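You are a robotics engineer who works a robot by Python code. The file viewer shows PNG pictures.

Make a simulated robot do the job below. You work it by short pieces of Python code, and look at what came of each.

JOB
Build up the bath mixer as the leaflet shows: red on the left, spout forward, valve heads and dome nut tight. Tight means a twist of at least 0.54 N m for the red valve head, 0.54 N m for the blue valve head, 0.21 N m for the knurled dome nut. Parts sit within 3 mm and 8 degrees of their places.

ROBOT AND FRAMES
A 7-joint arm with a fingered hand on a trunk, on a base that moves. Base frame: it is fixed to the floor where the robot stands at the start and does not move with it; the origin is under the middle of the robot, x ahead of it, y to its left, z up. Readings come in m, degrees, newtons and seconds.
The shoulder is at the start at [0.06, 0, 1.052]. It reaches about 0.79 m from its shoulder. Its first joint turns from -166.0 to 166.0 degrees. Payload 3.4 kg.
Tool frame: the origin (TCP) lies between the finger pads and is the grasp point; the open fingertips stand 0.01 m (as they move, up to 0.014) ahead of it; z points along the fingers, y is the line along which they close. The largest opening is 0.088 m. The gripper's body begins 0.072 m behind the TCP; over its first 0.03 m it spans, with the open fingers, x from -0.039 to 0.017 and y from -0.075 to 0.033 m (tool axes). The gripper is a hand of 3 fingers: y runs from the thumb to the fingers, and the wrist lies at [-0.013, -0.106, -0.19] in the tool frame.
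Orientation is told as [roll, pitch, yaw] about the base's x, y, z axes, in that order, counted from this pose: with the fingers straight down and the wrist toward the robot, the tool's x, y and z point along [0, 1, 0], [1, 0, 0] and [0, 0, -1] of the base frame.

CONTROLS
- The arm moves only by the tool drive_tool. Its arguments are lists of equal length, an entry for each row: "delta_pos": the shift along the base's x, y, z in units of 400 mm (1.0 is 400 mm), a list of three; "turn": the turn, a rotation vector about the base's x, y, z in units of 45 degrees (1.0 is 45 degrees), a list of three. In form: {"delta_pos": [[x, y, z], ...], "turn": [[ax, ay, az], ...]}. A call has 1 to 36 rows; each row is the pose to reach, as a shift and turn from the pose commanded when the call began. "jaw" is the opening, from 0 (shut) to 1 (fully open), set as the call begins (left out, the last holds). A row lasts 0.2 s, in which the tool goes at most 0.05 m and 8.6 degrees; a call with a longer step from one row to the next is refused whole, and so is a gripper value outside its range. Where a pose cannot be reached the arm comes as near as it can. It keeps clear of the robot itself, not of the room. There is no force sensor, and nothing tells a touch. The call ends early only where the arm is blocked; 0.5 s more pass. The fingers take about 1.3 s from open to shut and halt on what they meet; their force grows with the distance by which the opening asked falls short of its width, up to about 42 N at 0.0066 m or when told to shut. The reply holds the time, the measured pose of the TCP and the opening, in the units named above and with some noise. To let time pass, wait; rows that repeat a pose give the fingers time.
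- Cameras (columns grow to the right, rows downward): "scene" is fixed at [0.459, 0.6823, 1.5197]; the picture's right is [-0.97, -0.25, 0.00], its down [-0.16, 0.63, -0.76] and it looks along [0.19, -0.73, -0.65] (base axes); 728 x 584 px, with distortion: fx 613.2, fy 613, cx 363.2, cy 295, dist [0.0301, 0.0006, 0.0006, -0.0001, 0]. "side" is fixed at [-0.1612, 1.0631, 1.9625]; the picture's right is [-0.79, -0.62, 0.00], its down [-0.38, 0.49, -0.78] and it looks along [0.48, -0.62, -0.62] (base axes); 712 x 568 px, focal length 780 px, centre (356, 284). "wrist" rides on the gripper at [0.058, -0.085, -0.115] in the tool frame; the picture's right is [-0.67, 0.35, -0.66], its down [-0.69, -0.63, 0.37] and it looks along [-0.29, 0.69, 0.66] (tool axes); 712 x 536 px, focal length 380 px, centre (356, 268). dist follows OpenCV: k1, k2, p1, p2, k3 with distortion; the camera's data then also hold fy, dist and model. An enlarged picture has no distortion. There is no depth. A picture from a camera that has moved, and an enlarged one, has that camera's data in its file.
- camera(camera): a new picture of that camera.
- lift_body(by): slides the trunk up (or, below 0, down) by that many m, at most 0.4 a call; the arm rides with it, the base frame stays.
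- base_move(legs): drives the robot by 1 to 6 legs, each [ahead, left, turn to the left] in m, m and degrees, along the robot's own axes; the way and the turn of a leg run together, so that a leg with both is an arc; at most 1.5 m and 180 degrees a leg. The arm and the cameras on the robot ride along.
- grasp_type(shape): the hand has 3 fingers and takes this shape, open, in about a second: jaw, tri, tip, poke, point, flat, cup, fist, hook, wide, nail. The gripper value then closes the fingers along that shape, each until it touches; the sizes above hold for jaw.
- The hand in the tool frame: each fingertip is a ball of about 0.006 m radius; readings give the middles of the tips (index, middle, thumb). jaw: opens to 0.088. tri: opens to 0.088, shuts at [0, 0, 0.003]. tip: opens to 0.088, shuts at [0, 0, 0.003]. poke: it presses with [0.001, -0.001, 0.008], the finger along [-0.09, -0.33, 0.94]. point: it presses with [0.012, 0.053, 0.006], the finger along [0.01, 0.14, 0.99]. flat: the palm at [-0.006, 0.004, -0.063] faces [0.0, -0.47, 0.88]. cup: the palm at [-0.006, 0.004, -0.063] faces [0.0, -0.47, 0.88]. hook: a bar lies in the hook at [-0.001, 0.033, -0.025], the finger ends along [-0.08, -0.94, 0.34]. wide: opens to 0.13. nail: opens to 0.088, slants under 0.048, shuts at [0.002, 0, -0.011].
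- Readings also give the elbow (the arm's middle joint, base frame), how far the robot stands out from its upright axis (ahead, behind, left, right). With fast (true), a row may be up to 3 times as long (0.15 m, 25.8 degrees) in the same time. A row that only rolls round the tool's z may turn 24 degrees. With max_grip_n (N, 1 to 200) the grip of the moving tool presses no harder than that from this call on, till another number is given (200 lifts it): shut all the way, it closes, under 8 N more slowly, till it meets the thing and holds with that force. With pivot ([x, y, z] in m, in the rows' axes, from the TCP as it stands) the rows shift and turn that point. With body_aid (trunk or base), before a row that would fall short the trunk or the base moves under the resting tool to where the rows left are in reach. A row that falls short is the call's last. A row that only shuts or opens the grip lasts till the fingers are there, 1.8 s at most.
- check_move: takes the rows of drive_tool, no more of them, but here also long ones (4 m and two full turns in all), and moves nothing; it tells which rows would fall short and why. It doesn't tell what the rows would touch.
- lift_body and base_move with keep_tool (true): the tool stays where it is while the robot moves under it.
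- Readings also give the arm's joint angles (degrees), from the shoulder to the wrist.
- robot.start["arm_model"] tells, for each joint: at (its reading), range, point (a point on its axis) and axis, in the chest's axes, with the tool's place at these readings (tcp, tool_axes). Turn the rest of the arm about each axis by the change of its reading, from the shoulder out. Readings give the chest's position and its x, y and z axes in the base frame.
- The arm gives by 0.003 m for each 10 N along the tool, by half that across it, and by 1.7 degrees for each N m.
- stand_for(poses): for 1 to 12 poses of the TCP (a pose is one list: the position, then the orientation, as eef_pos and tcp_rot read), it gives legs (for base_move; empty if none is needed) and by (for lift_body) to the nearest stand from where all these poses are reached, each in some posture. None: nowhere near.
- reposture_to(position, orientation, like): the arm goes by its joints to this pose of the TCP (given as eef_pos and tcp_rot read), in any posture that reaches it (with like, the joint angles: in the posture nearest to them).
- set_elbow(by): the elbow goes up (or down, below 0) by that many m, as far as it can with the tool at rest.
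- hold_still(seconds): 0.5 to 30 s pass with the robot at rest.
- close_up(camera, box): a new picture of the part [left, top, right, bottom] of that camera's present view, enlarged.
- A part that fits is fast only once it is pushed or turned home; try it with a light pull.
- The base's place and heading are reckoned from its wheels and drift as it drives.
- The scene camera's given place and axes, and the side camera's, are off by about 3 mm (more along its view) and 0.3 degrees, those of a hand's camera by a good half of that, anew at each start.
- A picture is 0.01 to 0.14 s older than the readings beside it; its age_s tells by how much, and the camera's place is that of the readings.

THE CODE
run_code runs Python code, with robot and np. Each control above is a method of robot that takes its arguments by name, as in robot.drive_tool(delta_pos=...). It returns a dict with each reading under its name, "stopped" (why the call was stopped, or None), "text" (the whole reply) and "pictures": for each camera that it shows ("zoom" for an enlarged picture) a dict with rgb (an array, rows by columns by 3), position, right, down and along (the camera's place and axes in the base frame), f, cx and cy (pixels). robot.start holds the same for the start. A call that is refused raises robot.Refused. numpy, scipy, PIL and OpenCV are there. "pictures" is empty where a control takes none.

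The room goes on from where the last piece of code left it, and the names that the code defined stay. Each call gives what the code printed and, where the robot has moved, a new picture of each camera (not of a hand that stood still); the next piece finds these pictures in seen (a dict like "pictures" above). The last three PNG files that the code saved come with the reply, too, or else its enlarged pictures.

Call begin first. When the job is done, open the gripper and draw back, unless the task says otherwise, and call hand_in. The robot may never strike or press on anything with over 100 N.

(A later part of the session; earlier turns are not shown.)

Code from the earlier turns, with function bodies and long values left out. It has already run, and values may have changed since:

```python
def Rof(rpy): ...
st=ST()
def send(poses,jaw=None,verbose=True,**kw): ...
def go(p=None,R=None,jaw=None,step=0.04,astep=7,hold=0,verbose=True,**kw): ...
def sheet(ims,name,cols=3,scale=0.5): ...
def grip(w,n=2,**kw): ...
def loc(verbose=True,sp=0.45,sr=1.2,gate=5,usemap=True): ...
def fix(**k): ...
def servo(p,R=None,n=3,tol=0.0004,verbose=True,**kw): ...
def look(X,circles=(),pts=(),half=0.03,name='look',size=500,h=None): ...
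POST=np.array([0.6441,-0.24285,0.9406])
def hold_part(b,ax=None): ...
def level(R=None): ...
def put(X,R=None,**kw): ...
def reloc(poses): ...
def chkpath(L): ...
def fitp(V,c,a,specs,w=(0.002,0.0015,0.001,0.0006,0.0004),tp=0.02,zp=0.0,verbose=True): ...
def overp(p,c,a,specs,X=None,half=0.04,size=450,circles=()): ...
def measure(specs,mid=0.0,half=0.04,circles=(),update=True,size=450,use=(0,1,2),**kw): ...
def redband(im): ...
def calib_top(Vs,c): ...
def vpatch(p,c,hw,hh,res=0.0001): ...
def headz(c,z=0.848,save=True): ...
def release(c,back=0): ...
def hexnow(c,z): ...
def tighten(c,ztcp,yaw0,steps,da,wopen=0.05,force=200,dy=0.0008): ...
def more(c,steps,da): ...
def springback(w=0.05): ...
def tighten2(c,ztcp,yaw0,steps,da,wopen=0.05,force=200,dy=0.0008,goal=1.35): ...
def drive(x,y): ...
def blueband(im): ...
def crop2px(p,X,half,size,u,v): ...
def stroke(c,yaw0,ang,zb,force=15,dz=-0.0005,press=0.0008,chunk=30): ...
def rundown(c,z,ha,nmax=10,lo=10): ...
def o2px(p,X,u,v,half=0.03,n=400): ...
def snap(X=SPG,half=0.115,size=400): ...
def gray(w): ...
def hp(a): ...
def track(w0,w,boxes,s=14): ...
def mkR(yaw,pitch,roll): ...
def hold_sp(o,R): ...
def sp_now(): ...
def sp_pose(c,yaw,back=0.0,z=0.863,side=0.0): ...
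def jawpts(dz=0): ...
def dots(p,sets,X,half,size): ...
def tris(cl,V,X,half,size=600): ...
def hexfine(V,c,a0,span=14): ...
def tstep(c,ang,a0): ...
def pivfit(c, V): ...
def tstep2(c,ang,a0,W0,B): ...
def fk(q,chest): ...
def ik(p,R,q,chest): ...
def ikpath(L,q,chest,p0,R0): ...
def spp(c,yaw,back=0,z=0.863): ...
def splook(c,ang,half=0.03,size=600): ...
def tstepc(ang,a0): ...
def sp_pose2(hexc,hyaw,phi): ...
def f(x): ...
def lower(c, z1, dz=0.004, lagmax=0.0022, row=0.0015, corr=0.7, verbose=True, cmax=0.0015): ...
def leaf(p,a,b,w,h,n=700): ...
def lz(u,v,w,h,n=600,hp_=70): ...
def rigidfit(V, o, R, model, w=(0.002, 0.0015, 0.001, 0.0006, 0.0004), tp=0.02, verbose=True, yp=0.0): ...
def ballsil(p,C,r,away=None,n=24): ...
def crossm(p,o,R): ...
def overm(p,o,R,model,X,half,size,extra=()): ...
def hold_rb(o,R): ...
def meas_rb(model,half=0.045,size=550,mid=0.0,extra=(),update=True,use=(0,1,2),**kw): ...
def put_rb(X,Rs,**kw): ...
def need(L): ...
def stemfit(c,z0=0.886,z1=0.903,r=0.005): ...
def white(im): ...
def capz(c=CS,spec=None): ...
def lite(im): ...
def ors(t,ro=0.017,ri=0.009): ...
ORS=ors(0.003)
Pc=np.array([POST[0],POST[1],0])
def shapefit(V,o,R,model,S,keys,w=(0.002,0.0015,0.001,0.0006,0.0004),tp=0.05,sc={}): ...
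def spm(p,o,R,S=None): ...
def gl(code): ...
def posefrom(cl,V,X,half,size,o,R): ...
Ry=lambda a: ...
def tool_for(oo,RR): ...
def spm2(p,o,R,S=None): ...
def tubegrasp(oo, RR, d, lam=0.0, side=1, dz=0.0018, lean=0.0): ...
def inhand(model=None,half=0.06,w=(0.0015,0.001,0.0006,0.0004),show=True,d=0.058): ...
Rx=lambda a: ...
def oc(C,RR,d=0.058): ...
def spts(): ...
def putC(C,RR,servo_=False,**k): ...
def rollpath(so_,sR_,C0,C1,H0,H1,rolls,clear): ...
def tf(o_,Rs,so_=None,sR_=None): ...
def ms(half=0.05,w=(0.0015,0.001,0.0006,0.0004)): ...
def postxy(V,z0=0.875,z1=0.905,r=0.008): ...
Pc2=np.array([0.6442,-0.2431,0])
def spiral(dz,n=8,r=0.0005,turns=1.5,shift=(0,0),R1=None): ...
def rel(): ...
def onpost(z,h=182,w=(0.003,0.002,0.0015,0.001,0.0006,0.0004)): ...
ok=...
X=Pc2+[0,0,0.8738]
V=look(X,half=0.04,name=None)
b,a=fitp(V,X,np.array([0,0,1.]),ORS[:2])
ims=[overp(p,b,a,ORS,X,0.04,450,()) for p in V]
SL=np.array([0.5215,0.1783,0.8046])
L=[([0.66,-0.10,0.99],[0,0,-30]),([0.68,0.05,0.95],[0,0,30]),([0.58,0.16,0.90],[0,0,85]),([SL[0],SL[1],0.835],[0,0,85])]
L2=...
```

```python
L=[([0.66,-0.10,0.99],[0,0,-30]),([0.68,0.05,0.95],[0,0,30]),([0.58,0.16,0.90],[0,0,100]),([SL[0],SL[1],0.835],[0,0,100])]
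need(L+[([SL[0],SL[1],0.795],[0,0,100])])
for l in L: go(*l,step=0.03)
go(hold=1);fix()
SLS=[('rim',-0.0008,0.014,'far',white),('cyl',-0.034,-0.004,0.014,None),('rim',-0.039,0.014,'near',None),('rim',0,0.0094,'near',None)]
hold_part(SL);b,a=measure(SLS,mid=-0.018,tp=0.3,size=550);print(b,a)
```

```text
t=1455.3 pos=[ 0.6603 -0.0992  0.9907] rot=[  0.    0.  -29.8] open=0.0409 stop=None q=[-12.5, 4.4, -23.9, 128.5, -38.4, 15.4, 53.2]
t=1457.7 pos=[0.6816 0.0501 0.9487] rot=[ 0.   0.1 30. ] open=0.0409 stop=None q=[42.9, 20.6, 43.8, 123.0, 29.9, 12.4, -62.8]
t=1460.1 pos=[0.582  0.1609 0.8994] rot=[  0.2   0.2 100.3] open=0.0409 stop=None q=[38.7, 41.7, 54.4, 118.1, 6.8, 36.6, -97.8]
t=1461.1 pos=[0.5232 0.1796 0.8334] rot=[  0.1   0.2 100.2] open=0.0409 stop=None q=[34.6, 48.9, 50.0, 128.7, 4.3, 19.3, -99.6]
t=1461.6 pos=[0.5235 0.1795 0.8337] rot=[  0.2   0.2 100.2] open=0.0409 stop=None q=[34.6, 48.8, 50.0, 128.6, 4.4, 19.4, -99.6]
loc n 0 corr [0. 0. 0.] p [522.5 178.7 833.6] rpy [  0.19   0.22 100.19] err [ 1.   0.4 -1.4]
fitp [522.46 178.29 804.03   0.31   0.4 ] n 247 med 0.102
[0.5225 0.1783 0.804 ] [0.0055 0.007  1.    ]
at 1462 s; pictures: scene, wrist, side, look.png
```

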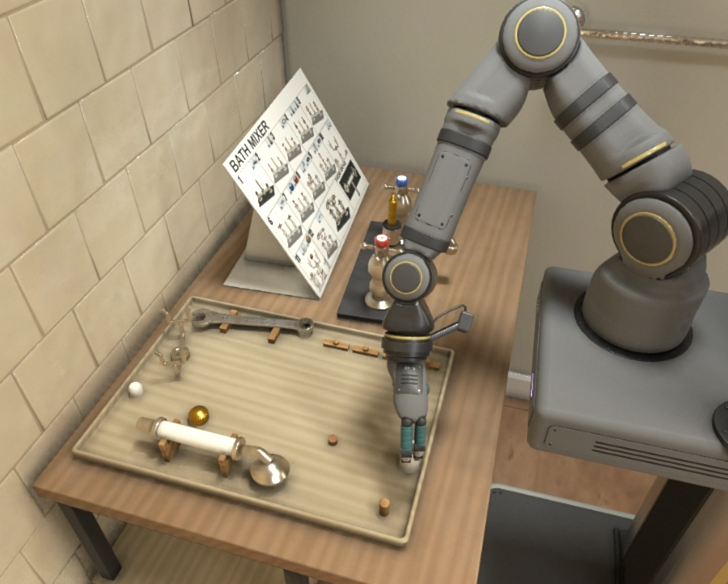

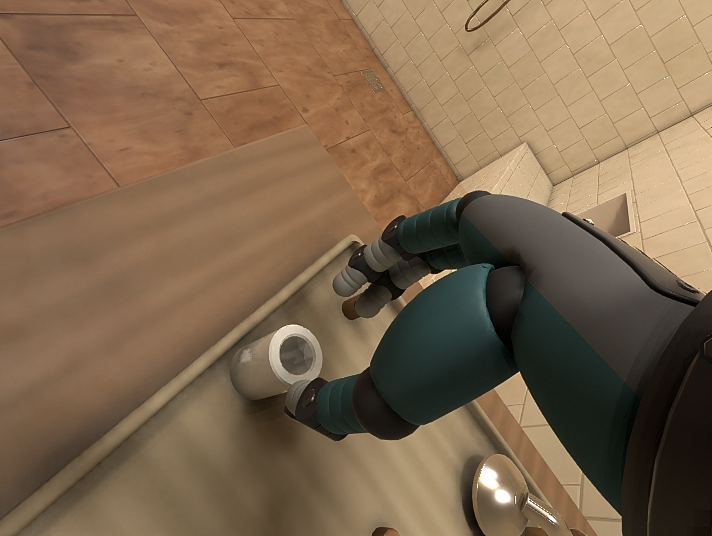

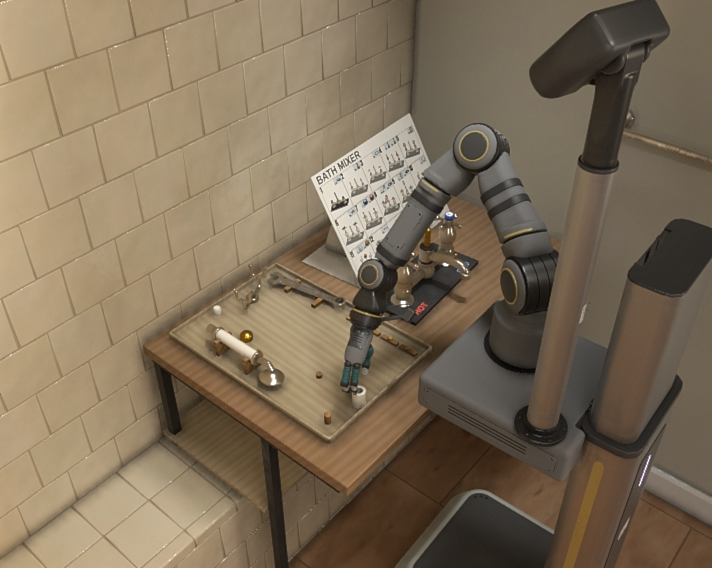

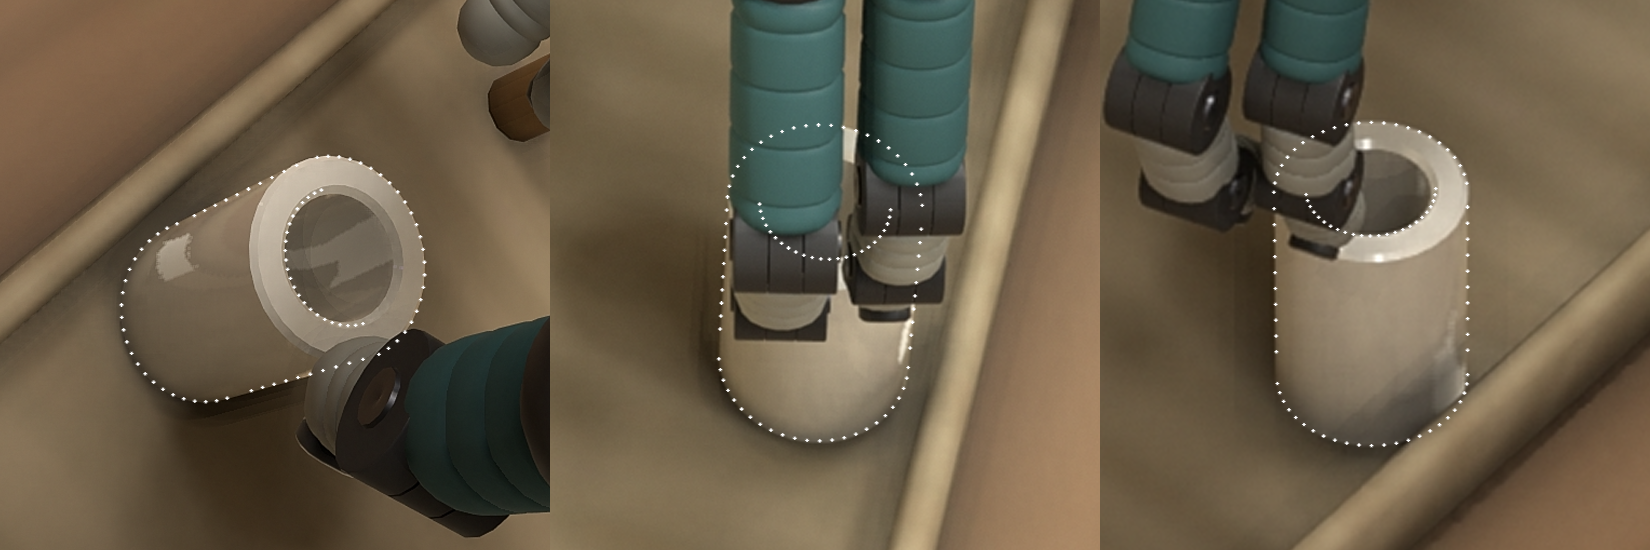

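```python
SL=b.copy();Rg=Rof([0,0,100])
go([SL[0],SL[1],0.812],Rg,step=0.01,hold=1,verbose=False);fix()
servo(np.r_[SL[:2],0.7935]+Rg[:,1]*0.0004,Rg,step=0.006,n=2)
hold_part(SL);b,a=measure(SLS,mid=-0.018,tp=0.3);print(st.hb)
r=grip(0.018,n=4,max_grip_n=4);print(r['opening'])
r=send([(st.p,st.R)],verbose=False,max_grip_n=10);print(r['opening'],r['fingertips'])
go(st.p+[0,0,0.02],step=0.005,hold=1,verbose=False);fix()
b,a=measure(SLS,mid=-0.018,size=550);print(b,a,st.hb)
```

```text
loc n 0 corr [0. 0. 0.] p [522.4 178.5 813.3] rpy [  0.29  -0.23 100.23] err [-0.1  0.2  1.3]
servo 1 [522.5 178.4 793.1] [  0.13  -0.24 100.26] open 0.0409 q [31.4, 57.1, 44.7, 125.3, 1.2, 15.4, -101.9]
fitp [522.73 178.25 803.75   0.3    0.24] n 223 med 0.14
[-0.0002 -0.0002 -0.0106]
0.0237
0.0227 [[0.0065, 0.0177, 0.0041], [-0.0072, 0.0172, 0.0034], [-0.0003, -0.0173, 0.0016]]
loc n 0 corr [0. 0. 0.] p [522.4 179.1 813. ] rpy [  0.19  -0.24 100.19] err [-0.   0.7 -0.2]
fitp [520.81 181.18 823.13  -1.32   0.26] n 228 med 0.104
[0.5208 0.1812 0.8231] [-0.023   0.0046  0.9997] [ 0.0013  0.0024 -0.0102]
at 1468 s; pictures: scene, wrist, side, look.png
```

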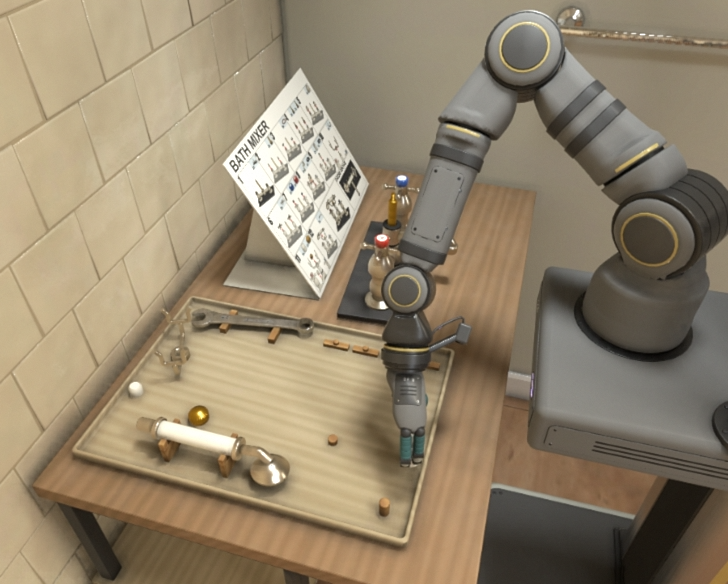

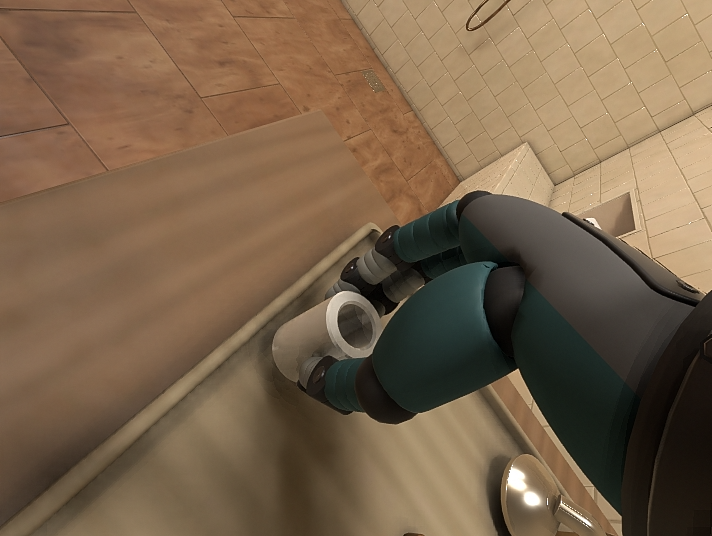

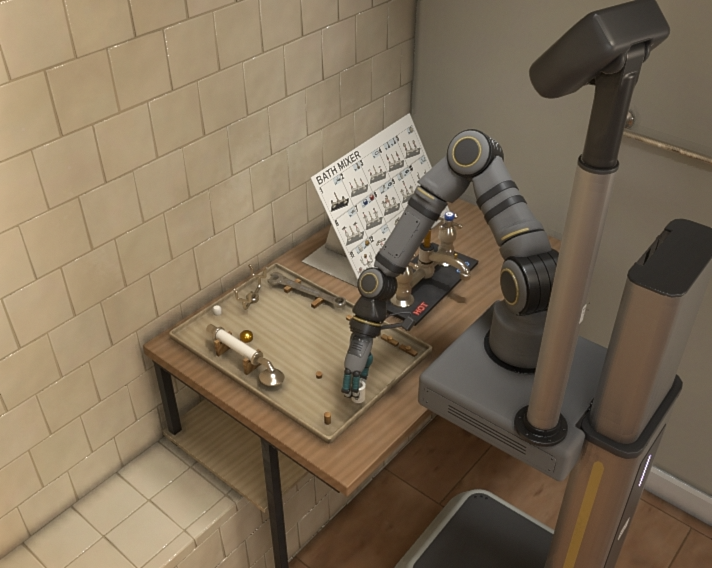

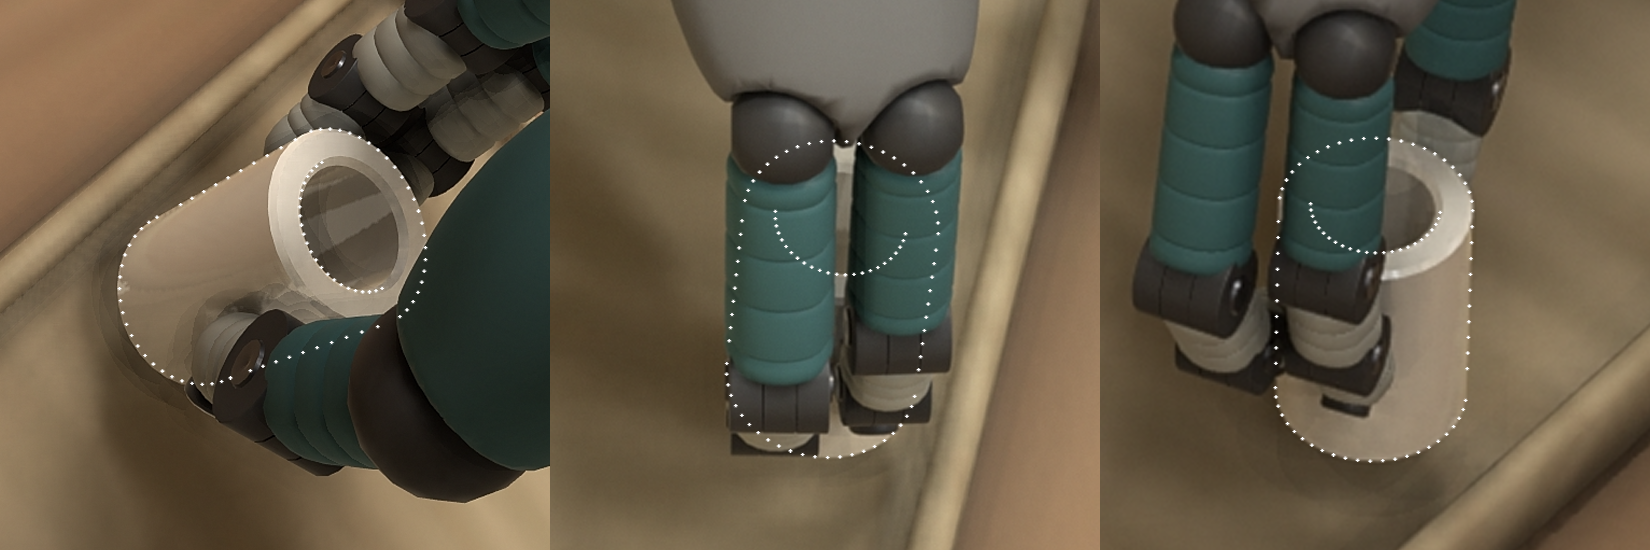

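```python
L=[([0.54,0.16,0.90],[0,0,100]),([0.60,0.08,0.995],[0,0,80]),([0.644,-0.243,0.995],[0,0,5])]
need(L+[([0.644,-0.243,0.9],[0,0,5])])
go(*L[0],step=0.02);go(*L[1],step=0.025);go(*L[2],step=0.03,hold=1);fix()
SLS=[('rim',-0.0008,0.014,'far',None),('cyl',-0.036,-0.004,0.014,None),('rim',-0.039,0.014,'near',None),('rim',0,0.0094,'near',None)]
CIR=[(POST,0.004),(Pc2+[0,0,0.925],0.008)]
b,a=measure(SLS,mid=-0.025,size=550,circles=CIR,w=(0.003,0.002,0.0015,0.001,0.0006,0.0004))
put(Pc2+[0,0,0.986],level())
b,a=measure(SLS,mid=-0.025,size=550,circles=CIR);print(b-a*0.04-Pc2,st.hb)
```

```text
t=1469.4 pos=[0.5417 0.1621 0.9007] rot=[  0.    0.3 100.2] open=0.0215 stop=None q=[44.8, 37.8, 59.9, 127.9, 8.8, 32.0, -98.7]
t=1471.0 pos=[0.6007 0.081  0.9954] rot=[-0.2  0.3 80. ] open=0.0222 stop=None q=[69.6, 22.6, 72.1, 121.8, 20.6, 45.9, -94.2]
t=1473.9 pos=[ 0.6448 -0.2435  0.9952] rot=[-0.3  0.2  4.8] open=0.0223 stop=None q=[79.9, 23.6, 42.2, 108.4, 22.9, 29.9, -66.5]
loc n 172 corr [ 0.5  1.6 -0.3] p [ 643.8 -242.4  994.8] rpy [-0.22  0.14  4.82] err [-0.2  0.6 -0.2]
fitp [ 645.18 -240.14 1006.53    1.03    1.65] n 265 med 0.088
servo 2 [ 643.3 -245.7  973.9] [ 1.35 -1.12  4.85] open 0.022 q [81.3, 28.1, 42.8, 108.5, 24.0, 27.7, -69.9]
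fitp [ 644.61 -244.41  985.76    0.26   -0.96] n 262 med 0.095
[ 0.0002 -0.0006  0.9458] [ 0.0015  0.0017 -0.0118]
at 1476 s; pictures: scene, wrist, side, look.png
```

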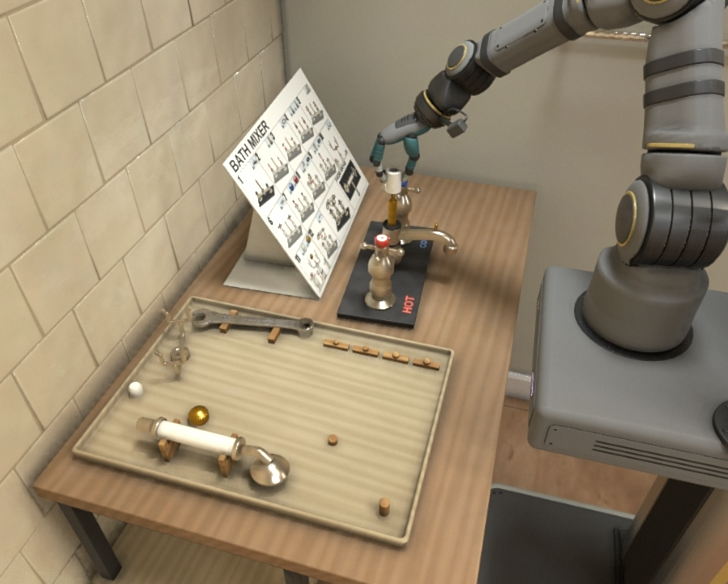

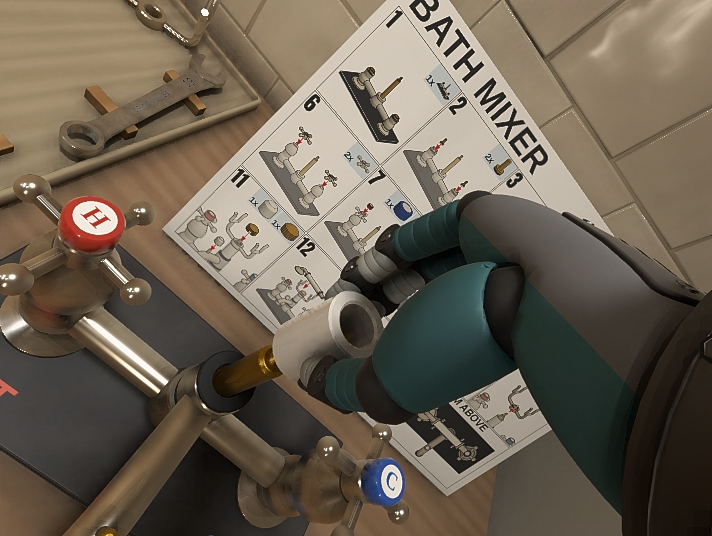

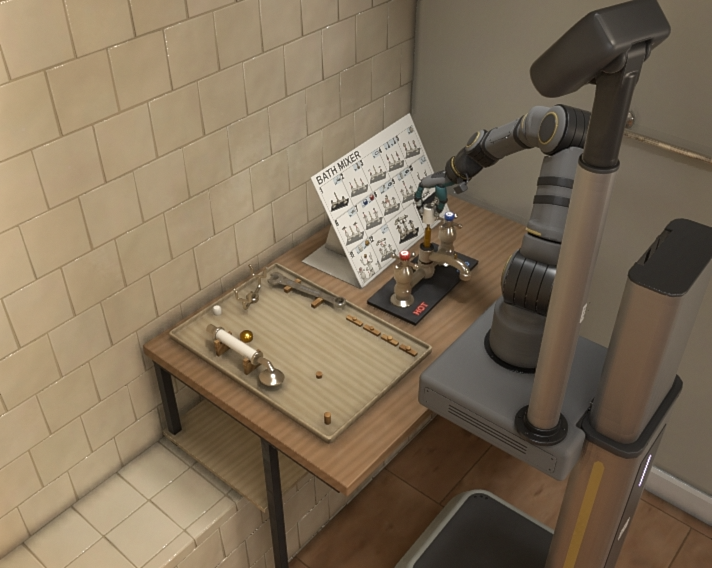

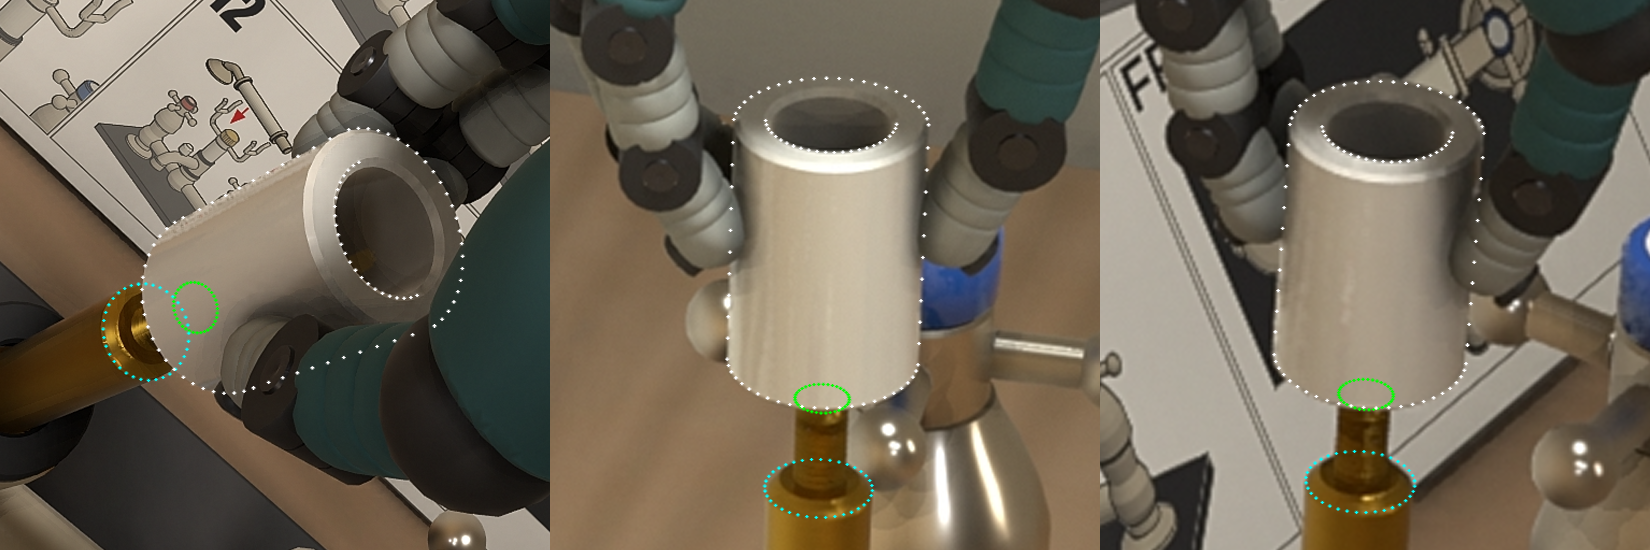

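```python
Pc2=np.array([0.6442,-0.2429,0])
put(Pc2+[0,0,0.968],level(),step=0.005)
b,a=measure(SLS,mid=-0.025,size=550,circles=CIR);print(b-a*0.04-Pc2,st.hb)
e=(b-a*0.04-Pc2)[:2]
if np.hypot(*e)>0.0003:
    go(st.p-np.r_[e,0],hold=1,verbose=False);loc(verbose=False);b,a=measure(SLS,mid=-0.025,size=550,circles=CIR);print(b-a*0.04-Pc2,st.hb)
spiral(0.007,n=9,r=0.0004)
b,a=measure(SLS,mid=-0.025,size=550,circles=CIR,w=(0.003,0.002,0.0015,0.001,0.0006,0.0004));print(b-a*0.04-Pc2,st.hb)
```

```text
servo 2 [ 643.  -245.1  956. ] [ 0.38 -1.35  4.92] open 0.022 q [81.4, 30.2, 43.1, 110.1, 23.9, 23.9, -72.0]
fitp [ 644.45 -243.71  967.82    0.02   -0.22] n 267 med 0.108
[ 0.0002 -0.0007  0.9278] [ 0.0013  0.0019 -0.0117]
fitp [ 643.68 -242.76  968.17    0.03   -0.18] n 266 med 0.096
[-0.0005  0.0003  0.9282] [ 0.0013  0.0018 -0.0116]
lag [-0.8  0.8  0.3]
fitp [ 643.34 -242.66  961.04   -0.14   -0.2 ] n 266 med 0.108
[-0.0008  0.0004  0.921 ] [ 0.0009  0.0018 -0.0116]
at 1481 s; pictures: scene, wrist, side, look.png
```

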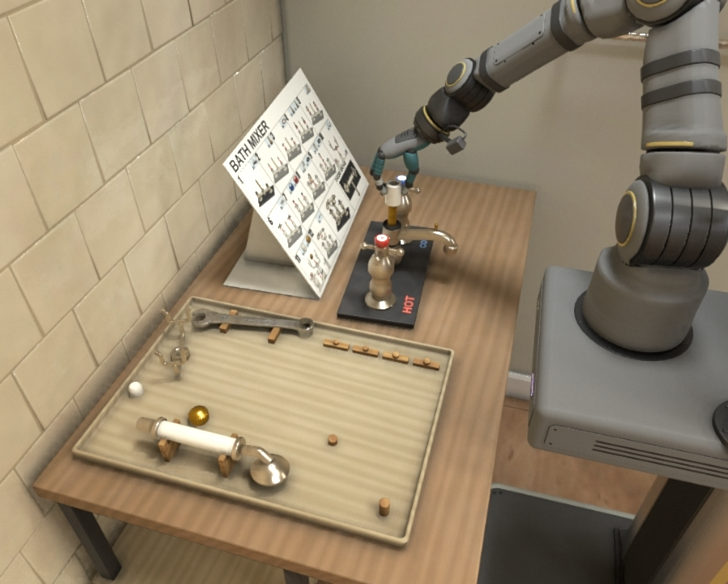

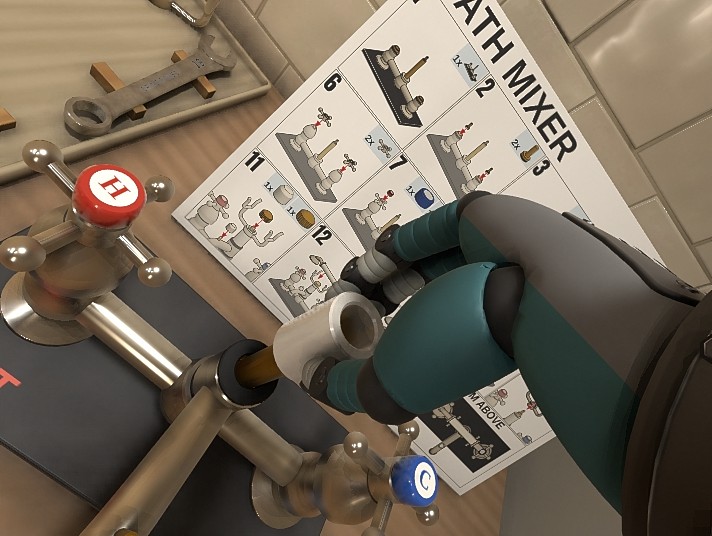

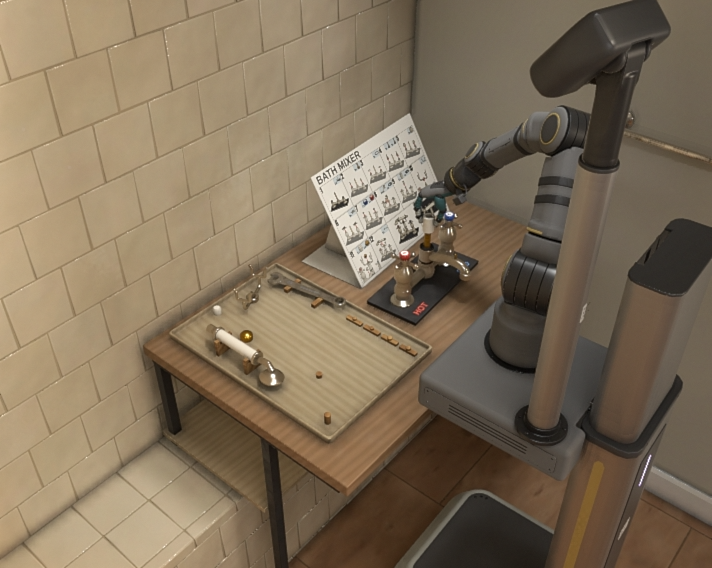

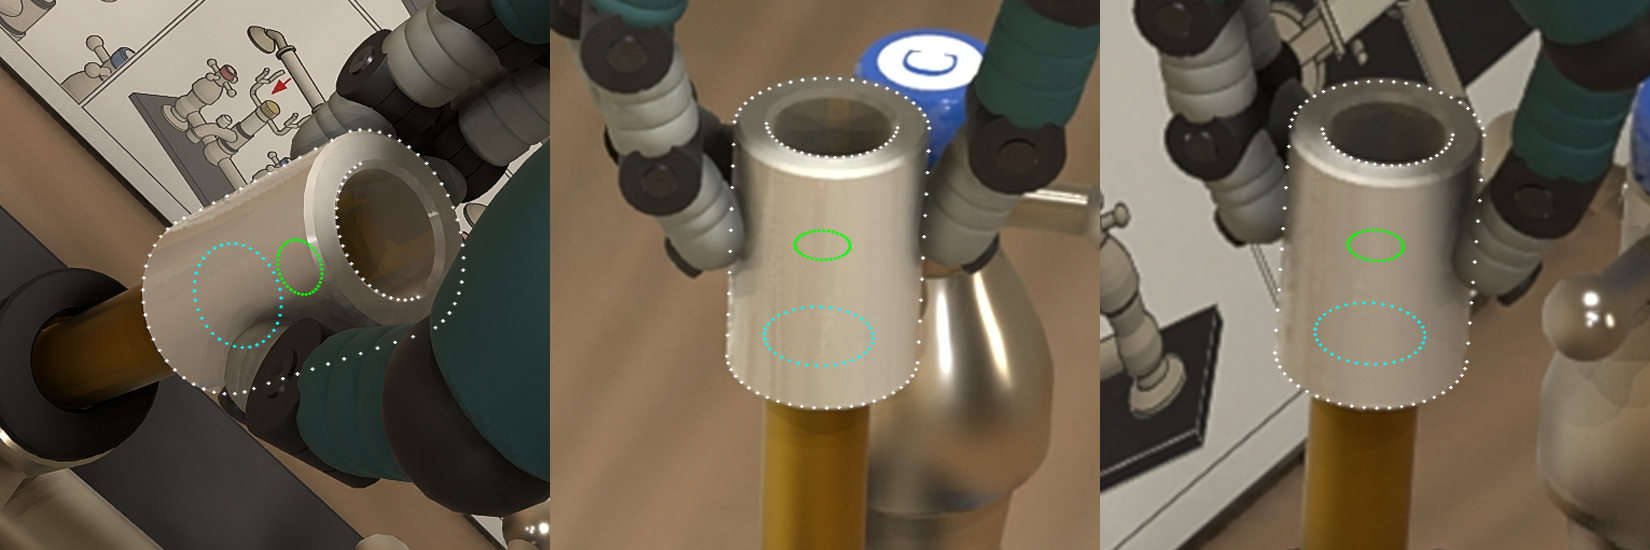

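```python
ok=lower(Pc2,0.919,dz=0.009,cmax=0.0008,corr=0.5,row=0.003)
b,a=measure(SLS,mid=-0.02,size=550,w=(0.003,0.002,0.0015,0.001,0.0006,0.0004));print(ok,b-Pc2,st.hb)
if ok and b[2]<0.921:
    ok=lower(Pc2,0.9125,dz=0.0022,cmax=0.0008,corr=0.5,lagmax=0.0025)
    b,a=measure(SLS,mid=-0.02,size=550,w=(0.003,0.002,0.0015,0.001,0.0006,0.0004));print(ok,b-Pc2,st.hb)
```

```text
z cmd 951.7 err [-0.7  0.6  1. ] 0.0213
z cmd 942.7 err [-0.1  0.7  0.8] 0.0213
z cmd 933.7 err [0.  0.4 0.6] 0.0213
z cmd 924.7 err [ 0.1 -0.6  0.3] 0.0213
z cmd 919.0 err [ 0.1 -0.2  0.2] 0.0213
fitp [ 643.98 -242.57  918.97   -0.04    0.32] n 265 med 0.09
True [-0.0002  0.0003  0.919 ] [ 0.0015  0.0015 -0.0114]
z cmd 916.5 err [0.3 0.1 0.8] 0.0213
z cmd 914.3 err [-0.2  0.   1.4] 0.0224
z cmd 912.5 err [-0.5  0.   2.6] 0.0213
fitp [ 643.41 -242.84  915.77   -1.71   -0.2 ] n 268 med 0.067
False [-0.0008  0.0001  0.9158] [ 0.0015  0.0013 -0.012 ]
at 1490 s; pictures: scene, wrist, side, look.png
```

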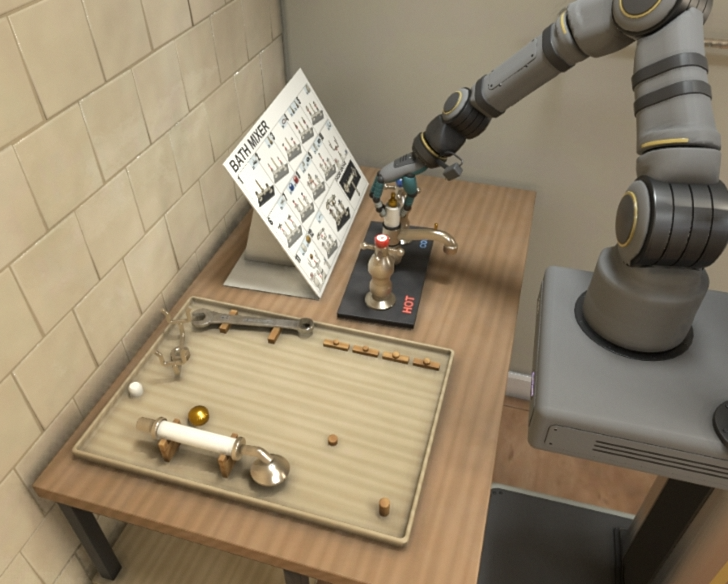

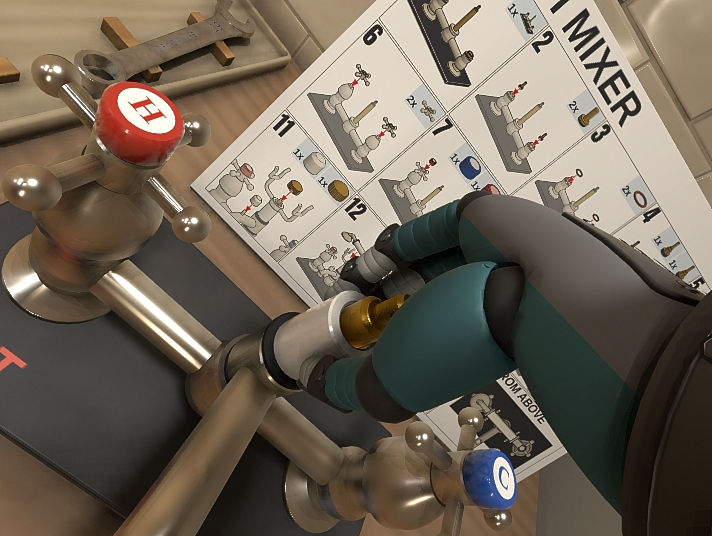

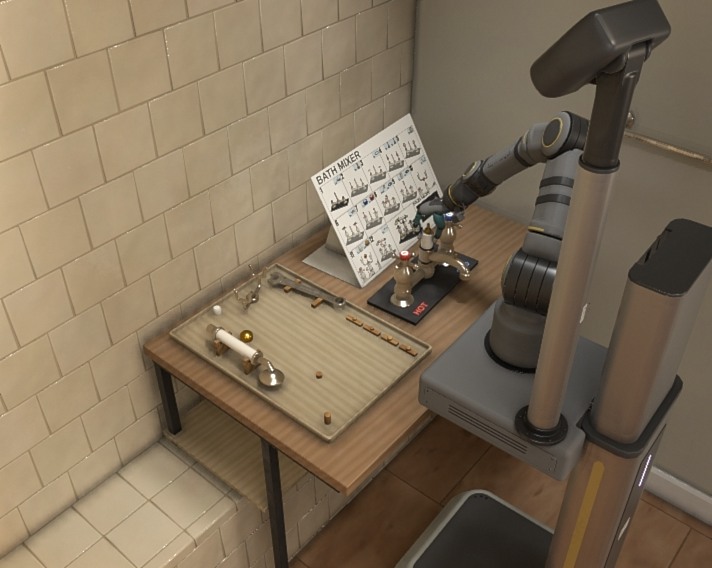

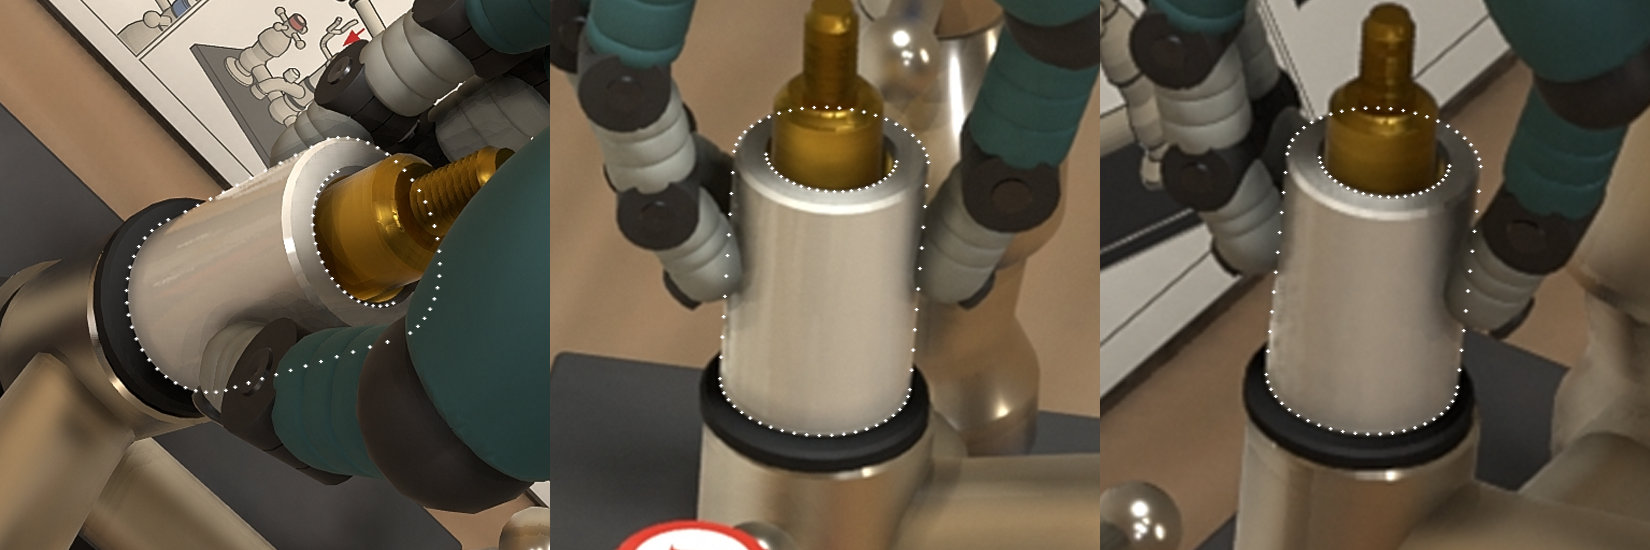

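```python
go(st.p+[0,0,0.002],verbose=False);grip(0.040,n=4,max_grip_n=5)
go(st.p+[0,0,0.08],step=0.015,hold=1);fix()
X=Pc2+[0,0,0.875];V=look(X,half=0.06,size=600,name='stack')
L=[([0.68,-0.12,1.0],[0,0,10]),([0.80,0.04,0.93],[0,0,10])]
print(chkpath(L))
```

```text
t=1493.8 pos=[ 0.6443 -0.244   0.9842] rot=[ 0.2 -1.   4.8] open=0.0393 stop=None q=[81.7, 25.6, 43.3, 109.4, 24.4, 28.1, -69.4]
loc n 220 corr [-0.7  1.2 -0.2] p [ 642.3 -243.6  983.9] rpy [ 0.25 -0.94  4.88] err [-0.7  0.9  0.9]
(5, 'every row is in reach')
at 1494 s; pictures: scene, wrist, side, stack.png
```

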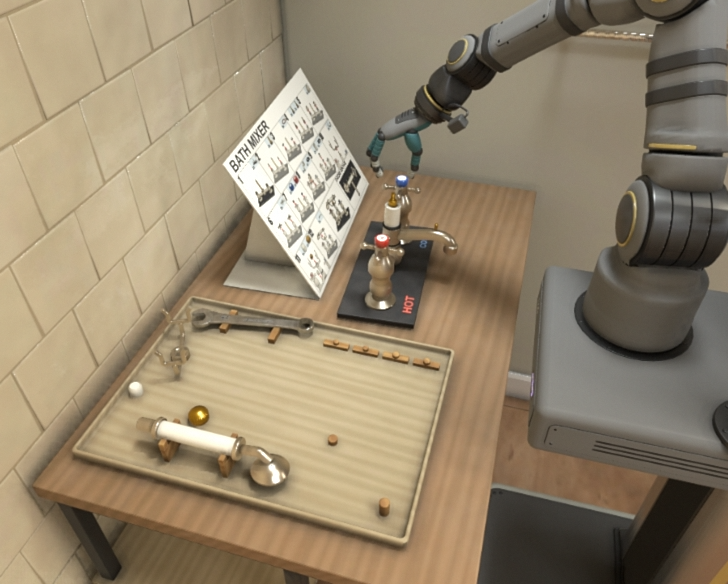

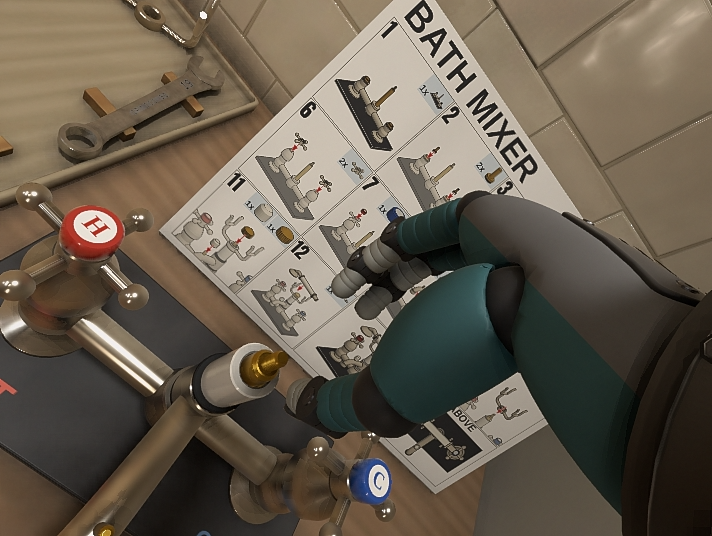

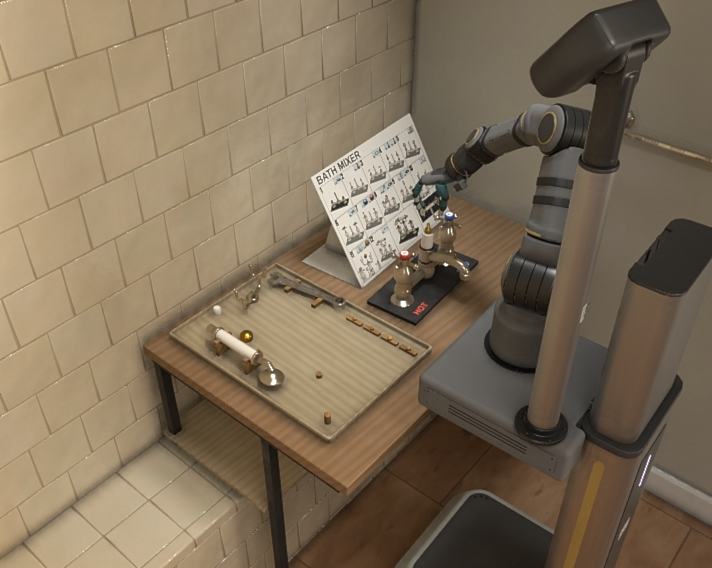

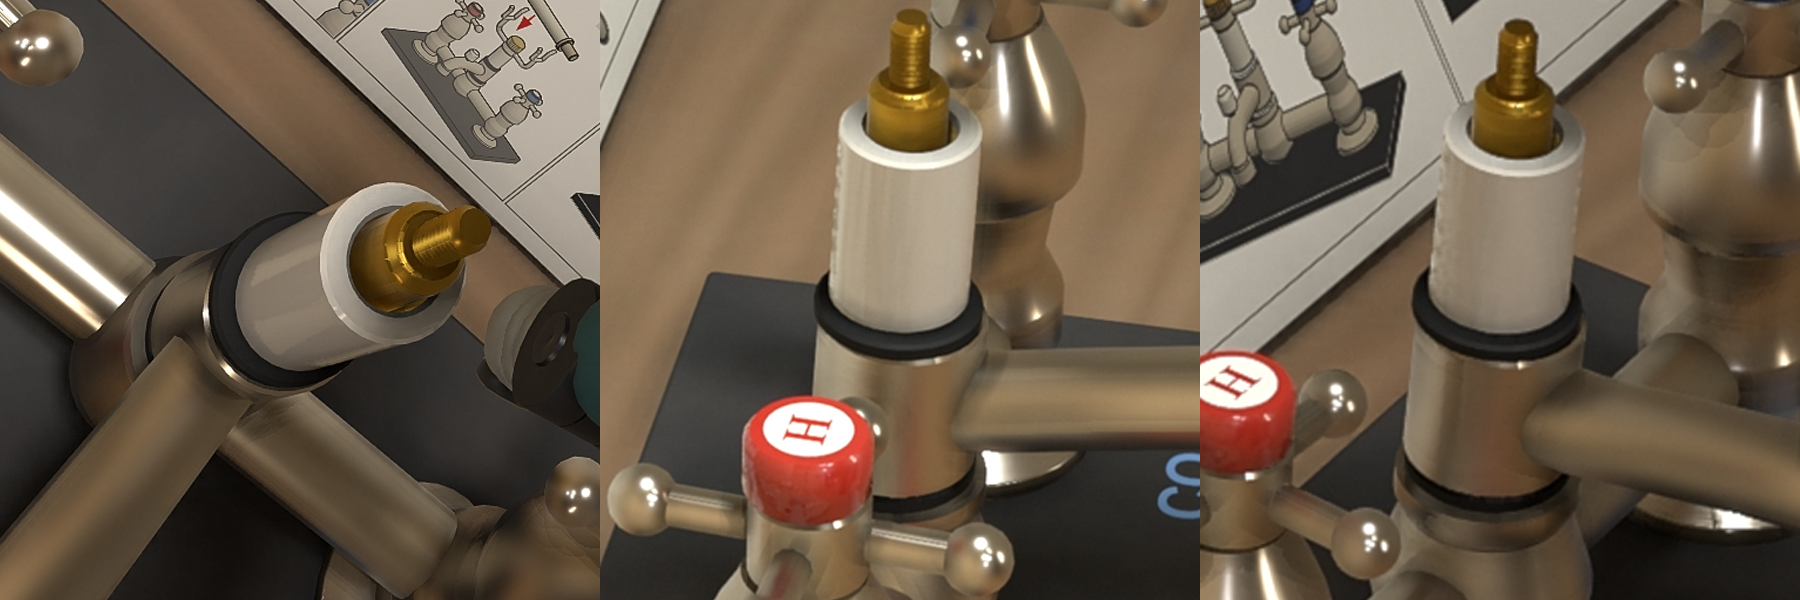

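```python
go([0.64,-0.10,1.02],[0,0,0],step=0.03)
drive(0.295,0.008)
reloc([([0.72,-0.08,1.01],[0,0,-15]),([0.68,-0.2,1.02],[0,0,-10])])
print(st.last['chest position'],st.last['joint angles'])
```

```text
t=1495.5 pos=[ 0.6425 -0.1015  1.0204] rot=[ 0.2 -0.1 -0.2] open=0.0393 stop=None q=[78.6, -3.1, 55.1, 128.5, 42.8, 24.2, -57.8]
t=1496.9 pos=[ 0.7362 -0.0942  1.0221] rot=[ 0.  -0.1 -0.5] open=0.0393 stop=None q=[78.6, -3.2, 55.1, 128.5, 42.6, 24.0, -57.4] [0.2982, 0.0106, -0.2]
loc n 61 corr [ 1.5  0.6 -0.6] p [ 717.9  -79.3 1008.6] rpy [ -0.02  -0.34 -14.75] err [-2.1  0.7 -1.4]
loc n 192 corr [-0.4  0.3  0.2] p [ 678.  -200.1 1019.4] rpy [ 0.27 -0.1  -9.98] err [-2.  -0.1 -0.6]
[[ 0.0007 -0.042   0.0555]
 [ 0.0625 -0.0595 -0.0743]]
[[ 0.1609 -0.02   -0.1524]
 [-1.766  -0.2999  0.5767]]
loc n 173 corr [-0.8 -0.1  0.4] p [ 678.2 -200.1 1019.5] rpy [ 0.25 -0.07 -9.99] err [-1.8 -0.1 -0.5]
[0.2952, 0.0089, 1.1081] [79.4, -1.7, 36.1, 128.3, 46.5, 28.8, -69.9]
at 1499 s; pictures: scene, wrist, side
```

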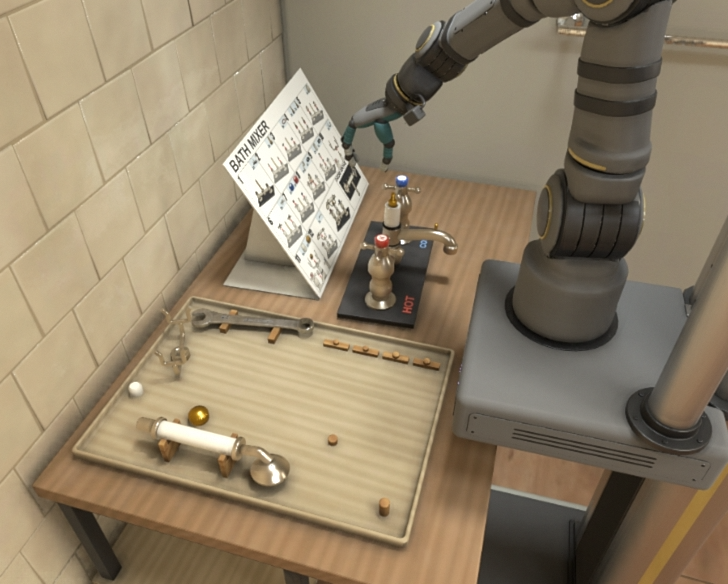

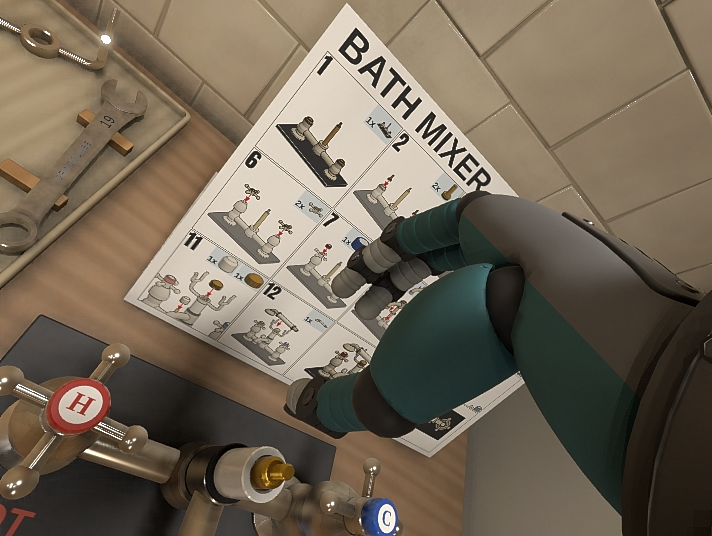

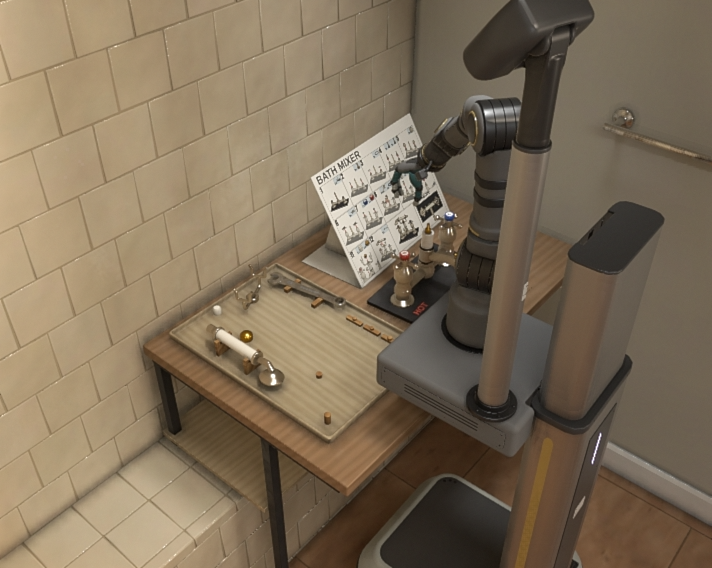

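```python
L=[([0.72,-0.03,1.0],[0,0,0]),([0.885,0.02,0.885],[0,0,0])]
need(L)
go(*L[0],step=0.03);go(*L[1],step=0.025,hold=1);fix()
X=np.array([0.935,0.066,0.795]);V=look(X,half=0.075,size=600,name='cr')
```

```text
t=1501.0 pos=[ 0.7188 -0.0315  1.0006] rot=[-0.5  0.1  0. ] open=0.0393 stop=None q=[68.2, -11.1, 54.9, 137.4, 53.2, 19.2, -57.5]
t=1504.2 pos=[0.8865 0.0178 0.8846] rot=[-0.4 -0.1  0.1] open=0.0393 stop=None q=[3.2, 39.8, 3.8, 98.9, -24.0, 4.6, 21.9]
loc n 1 corr [0. 0. 0.] p [885.4  18.1 884.8] rpy [-0.36 -0.06  0.06] err [ 0.4 -1.9 -0.2]
at 1504 s; pictures: scene, wrist, side, cr.png
```

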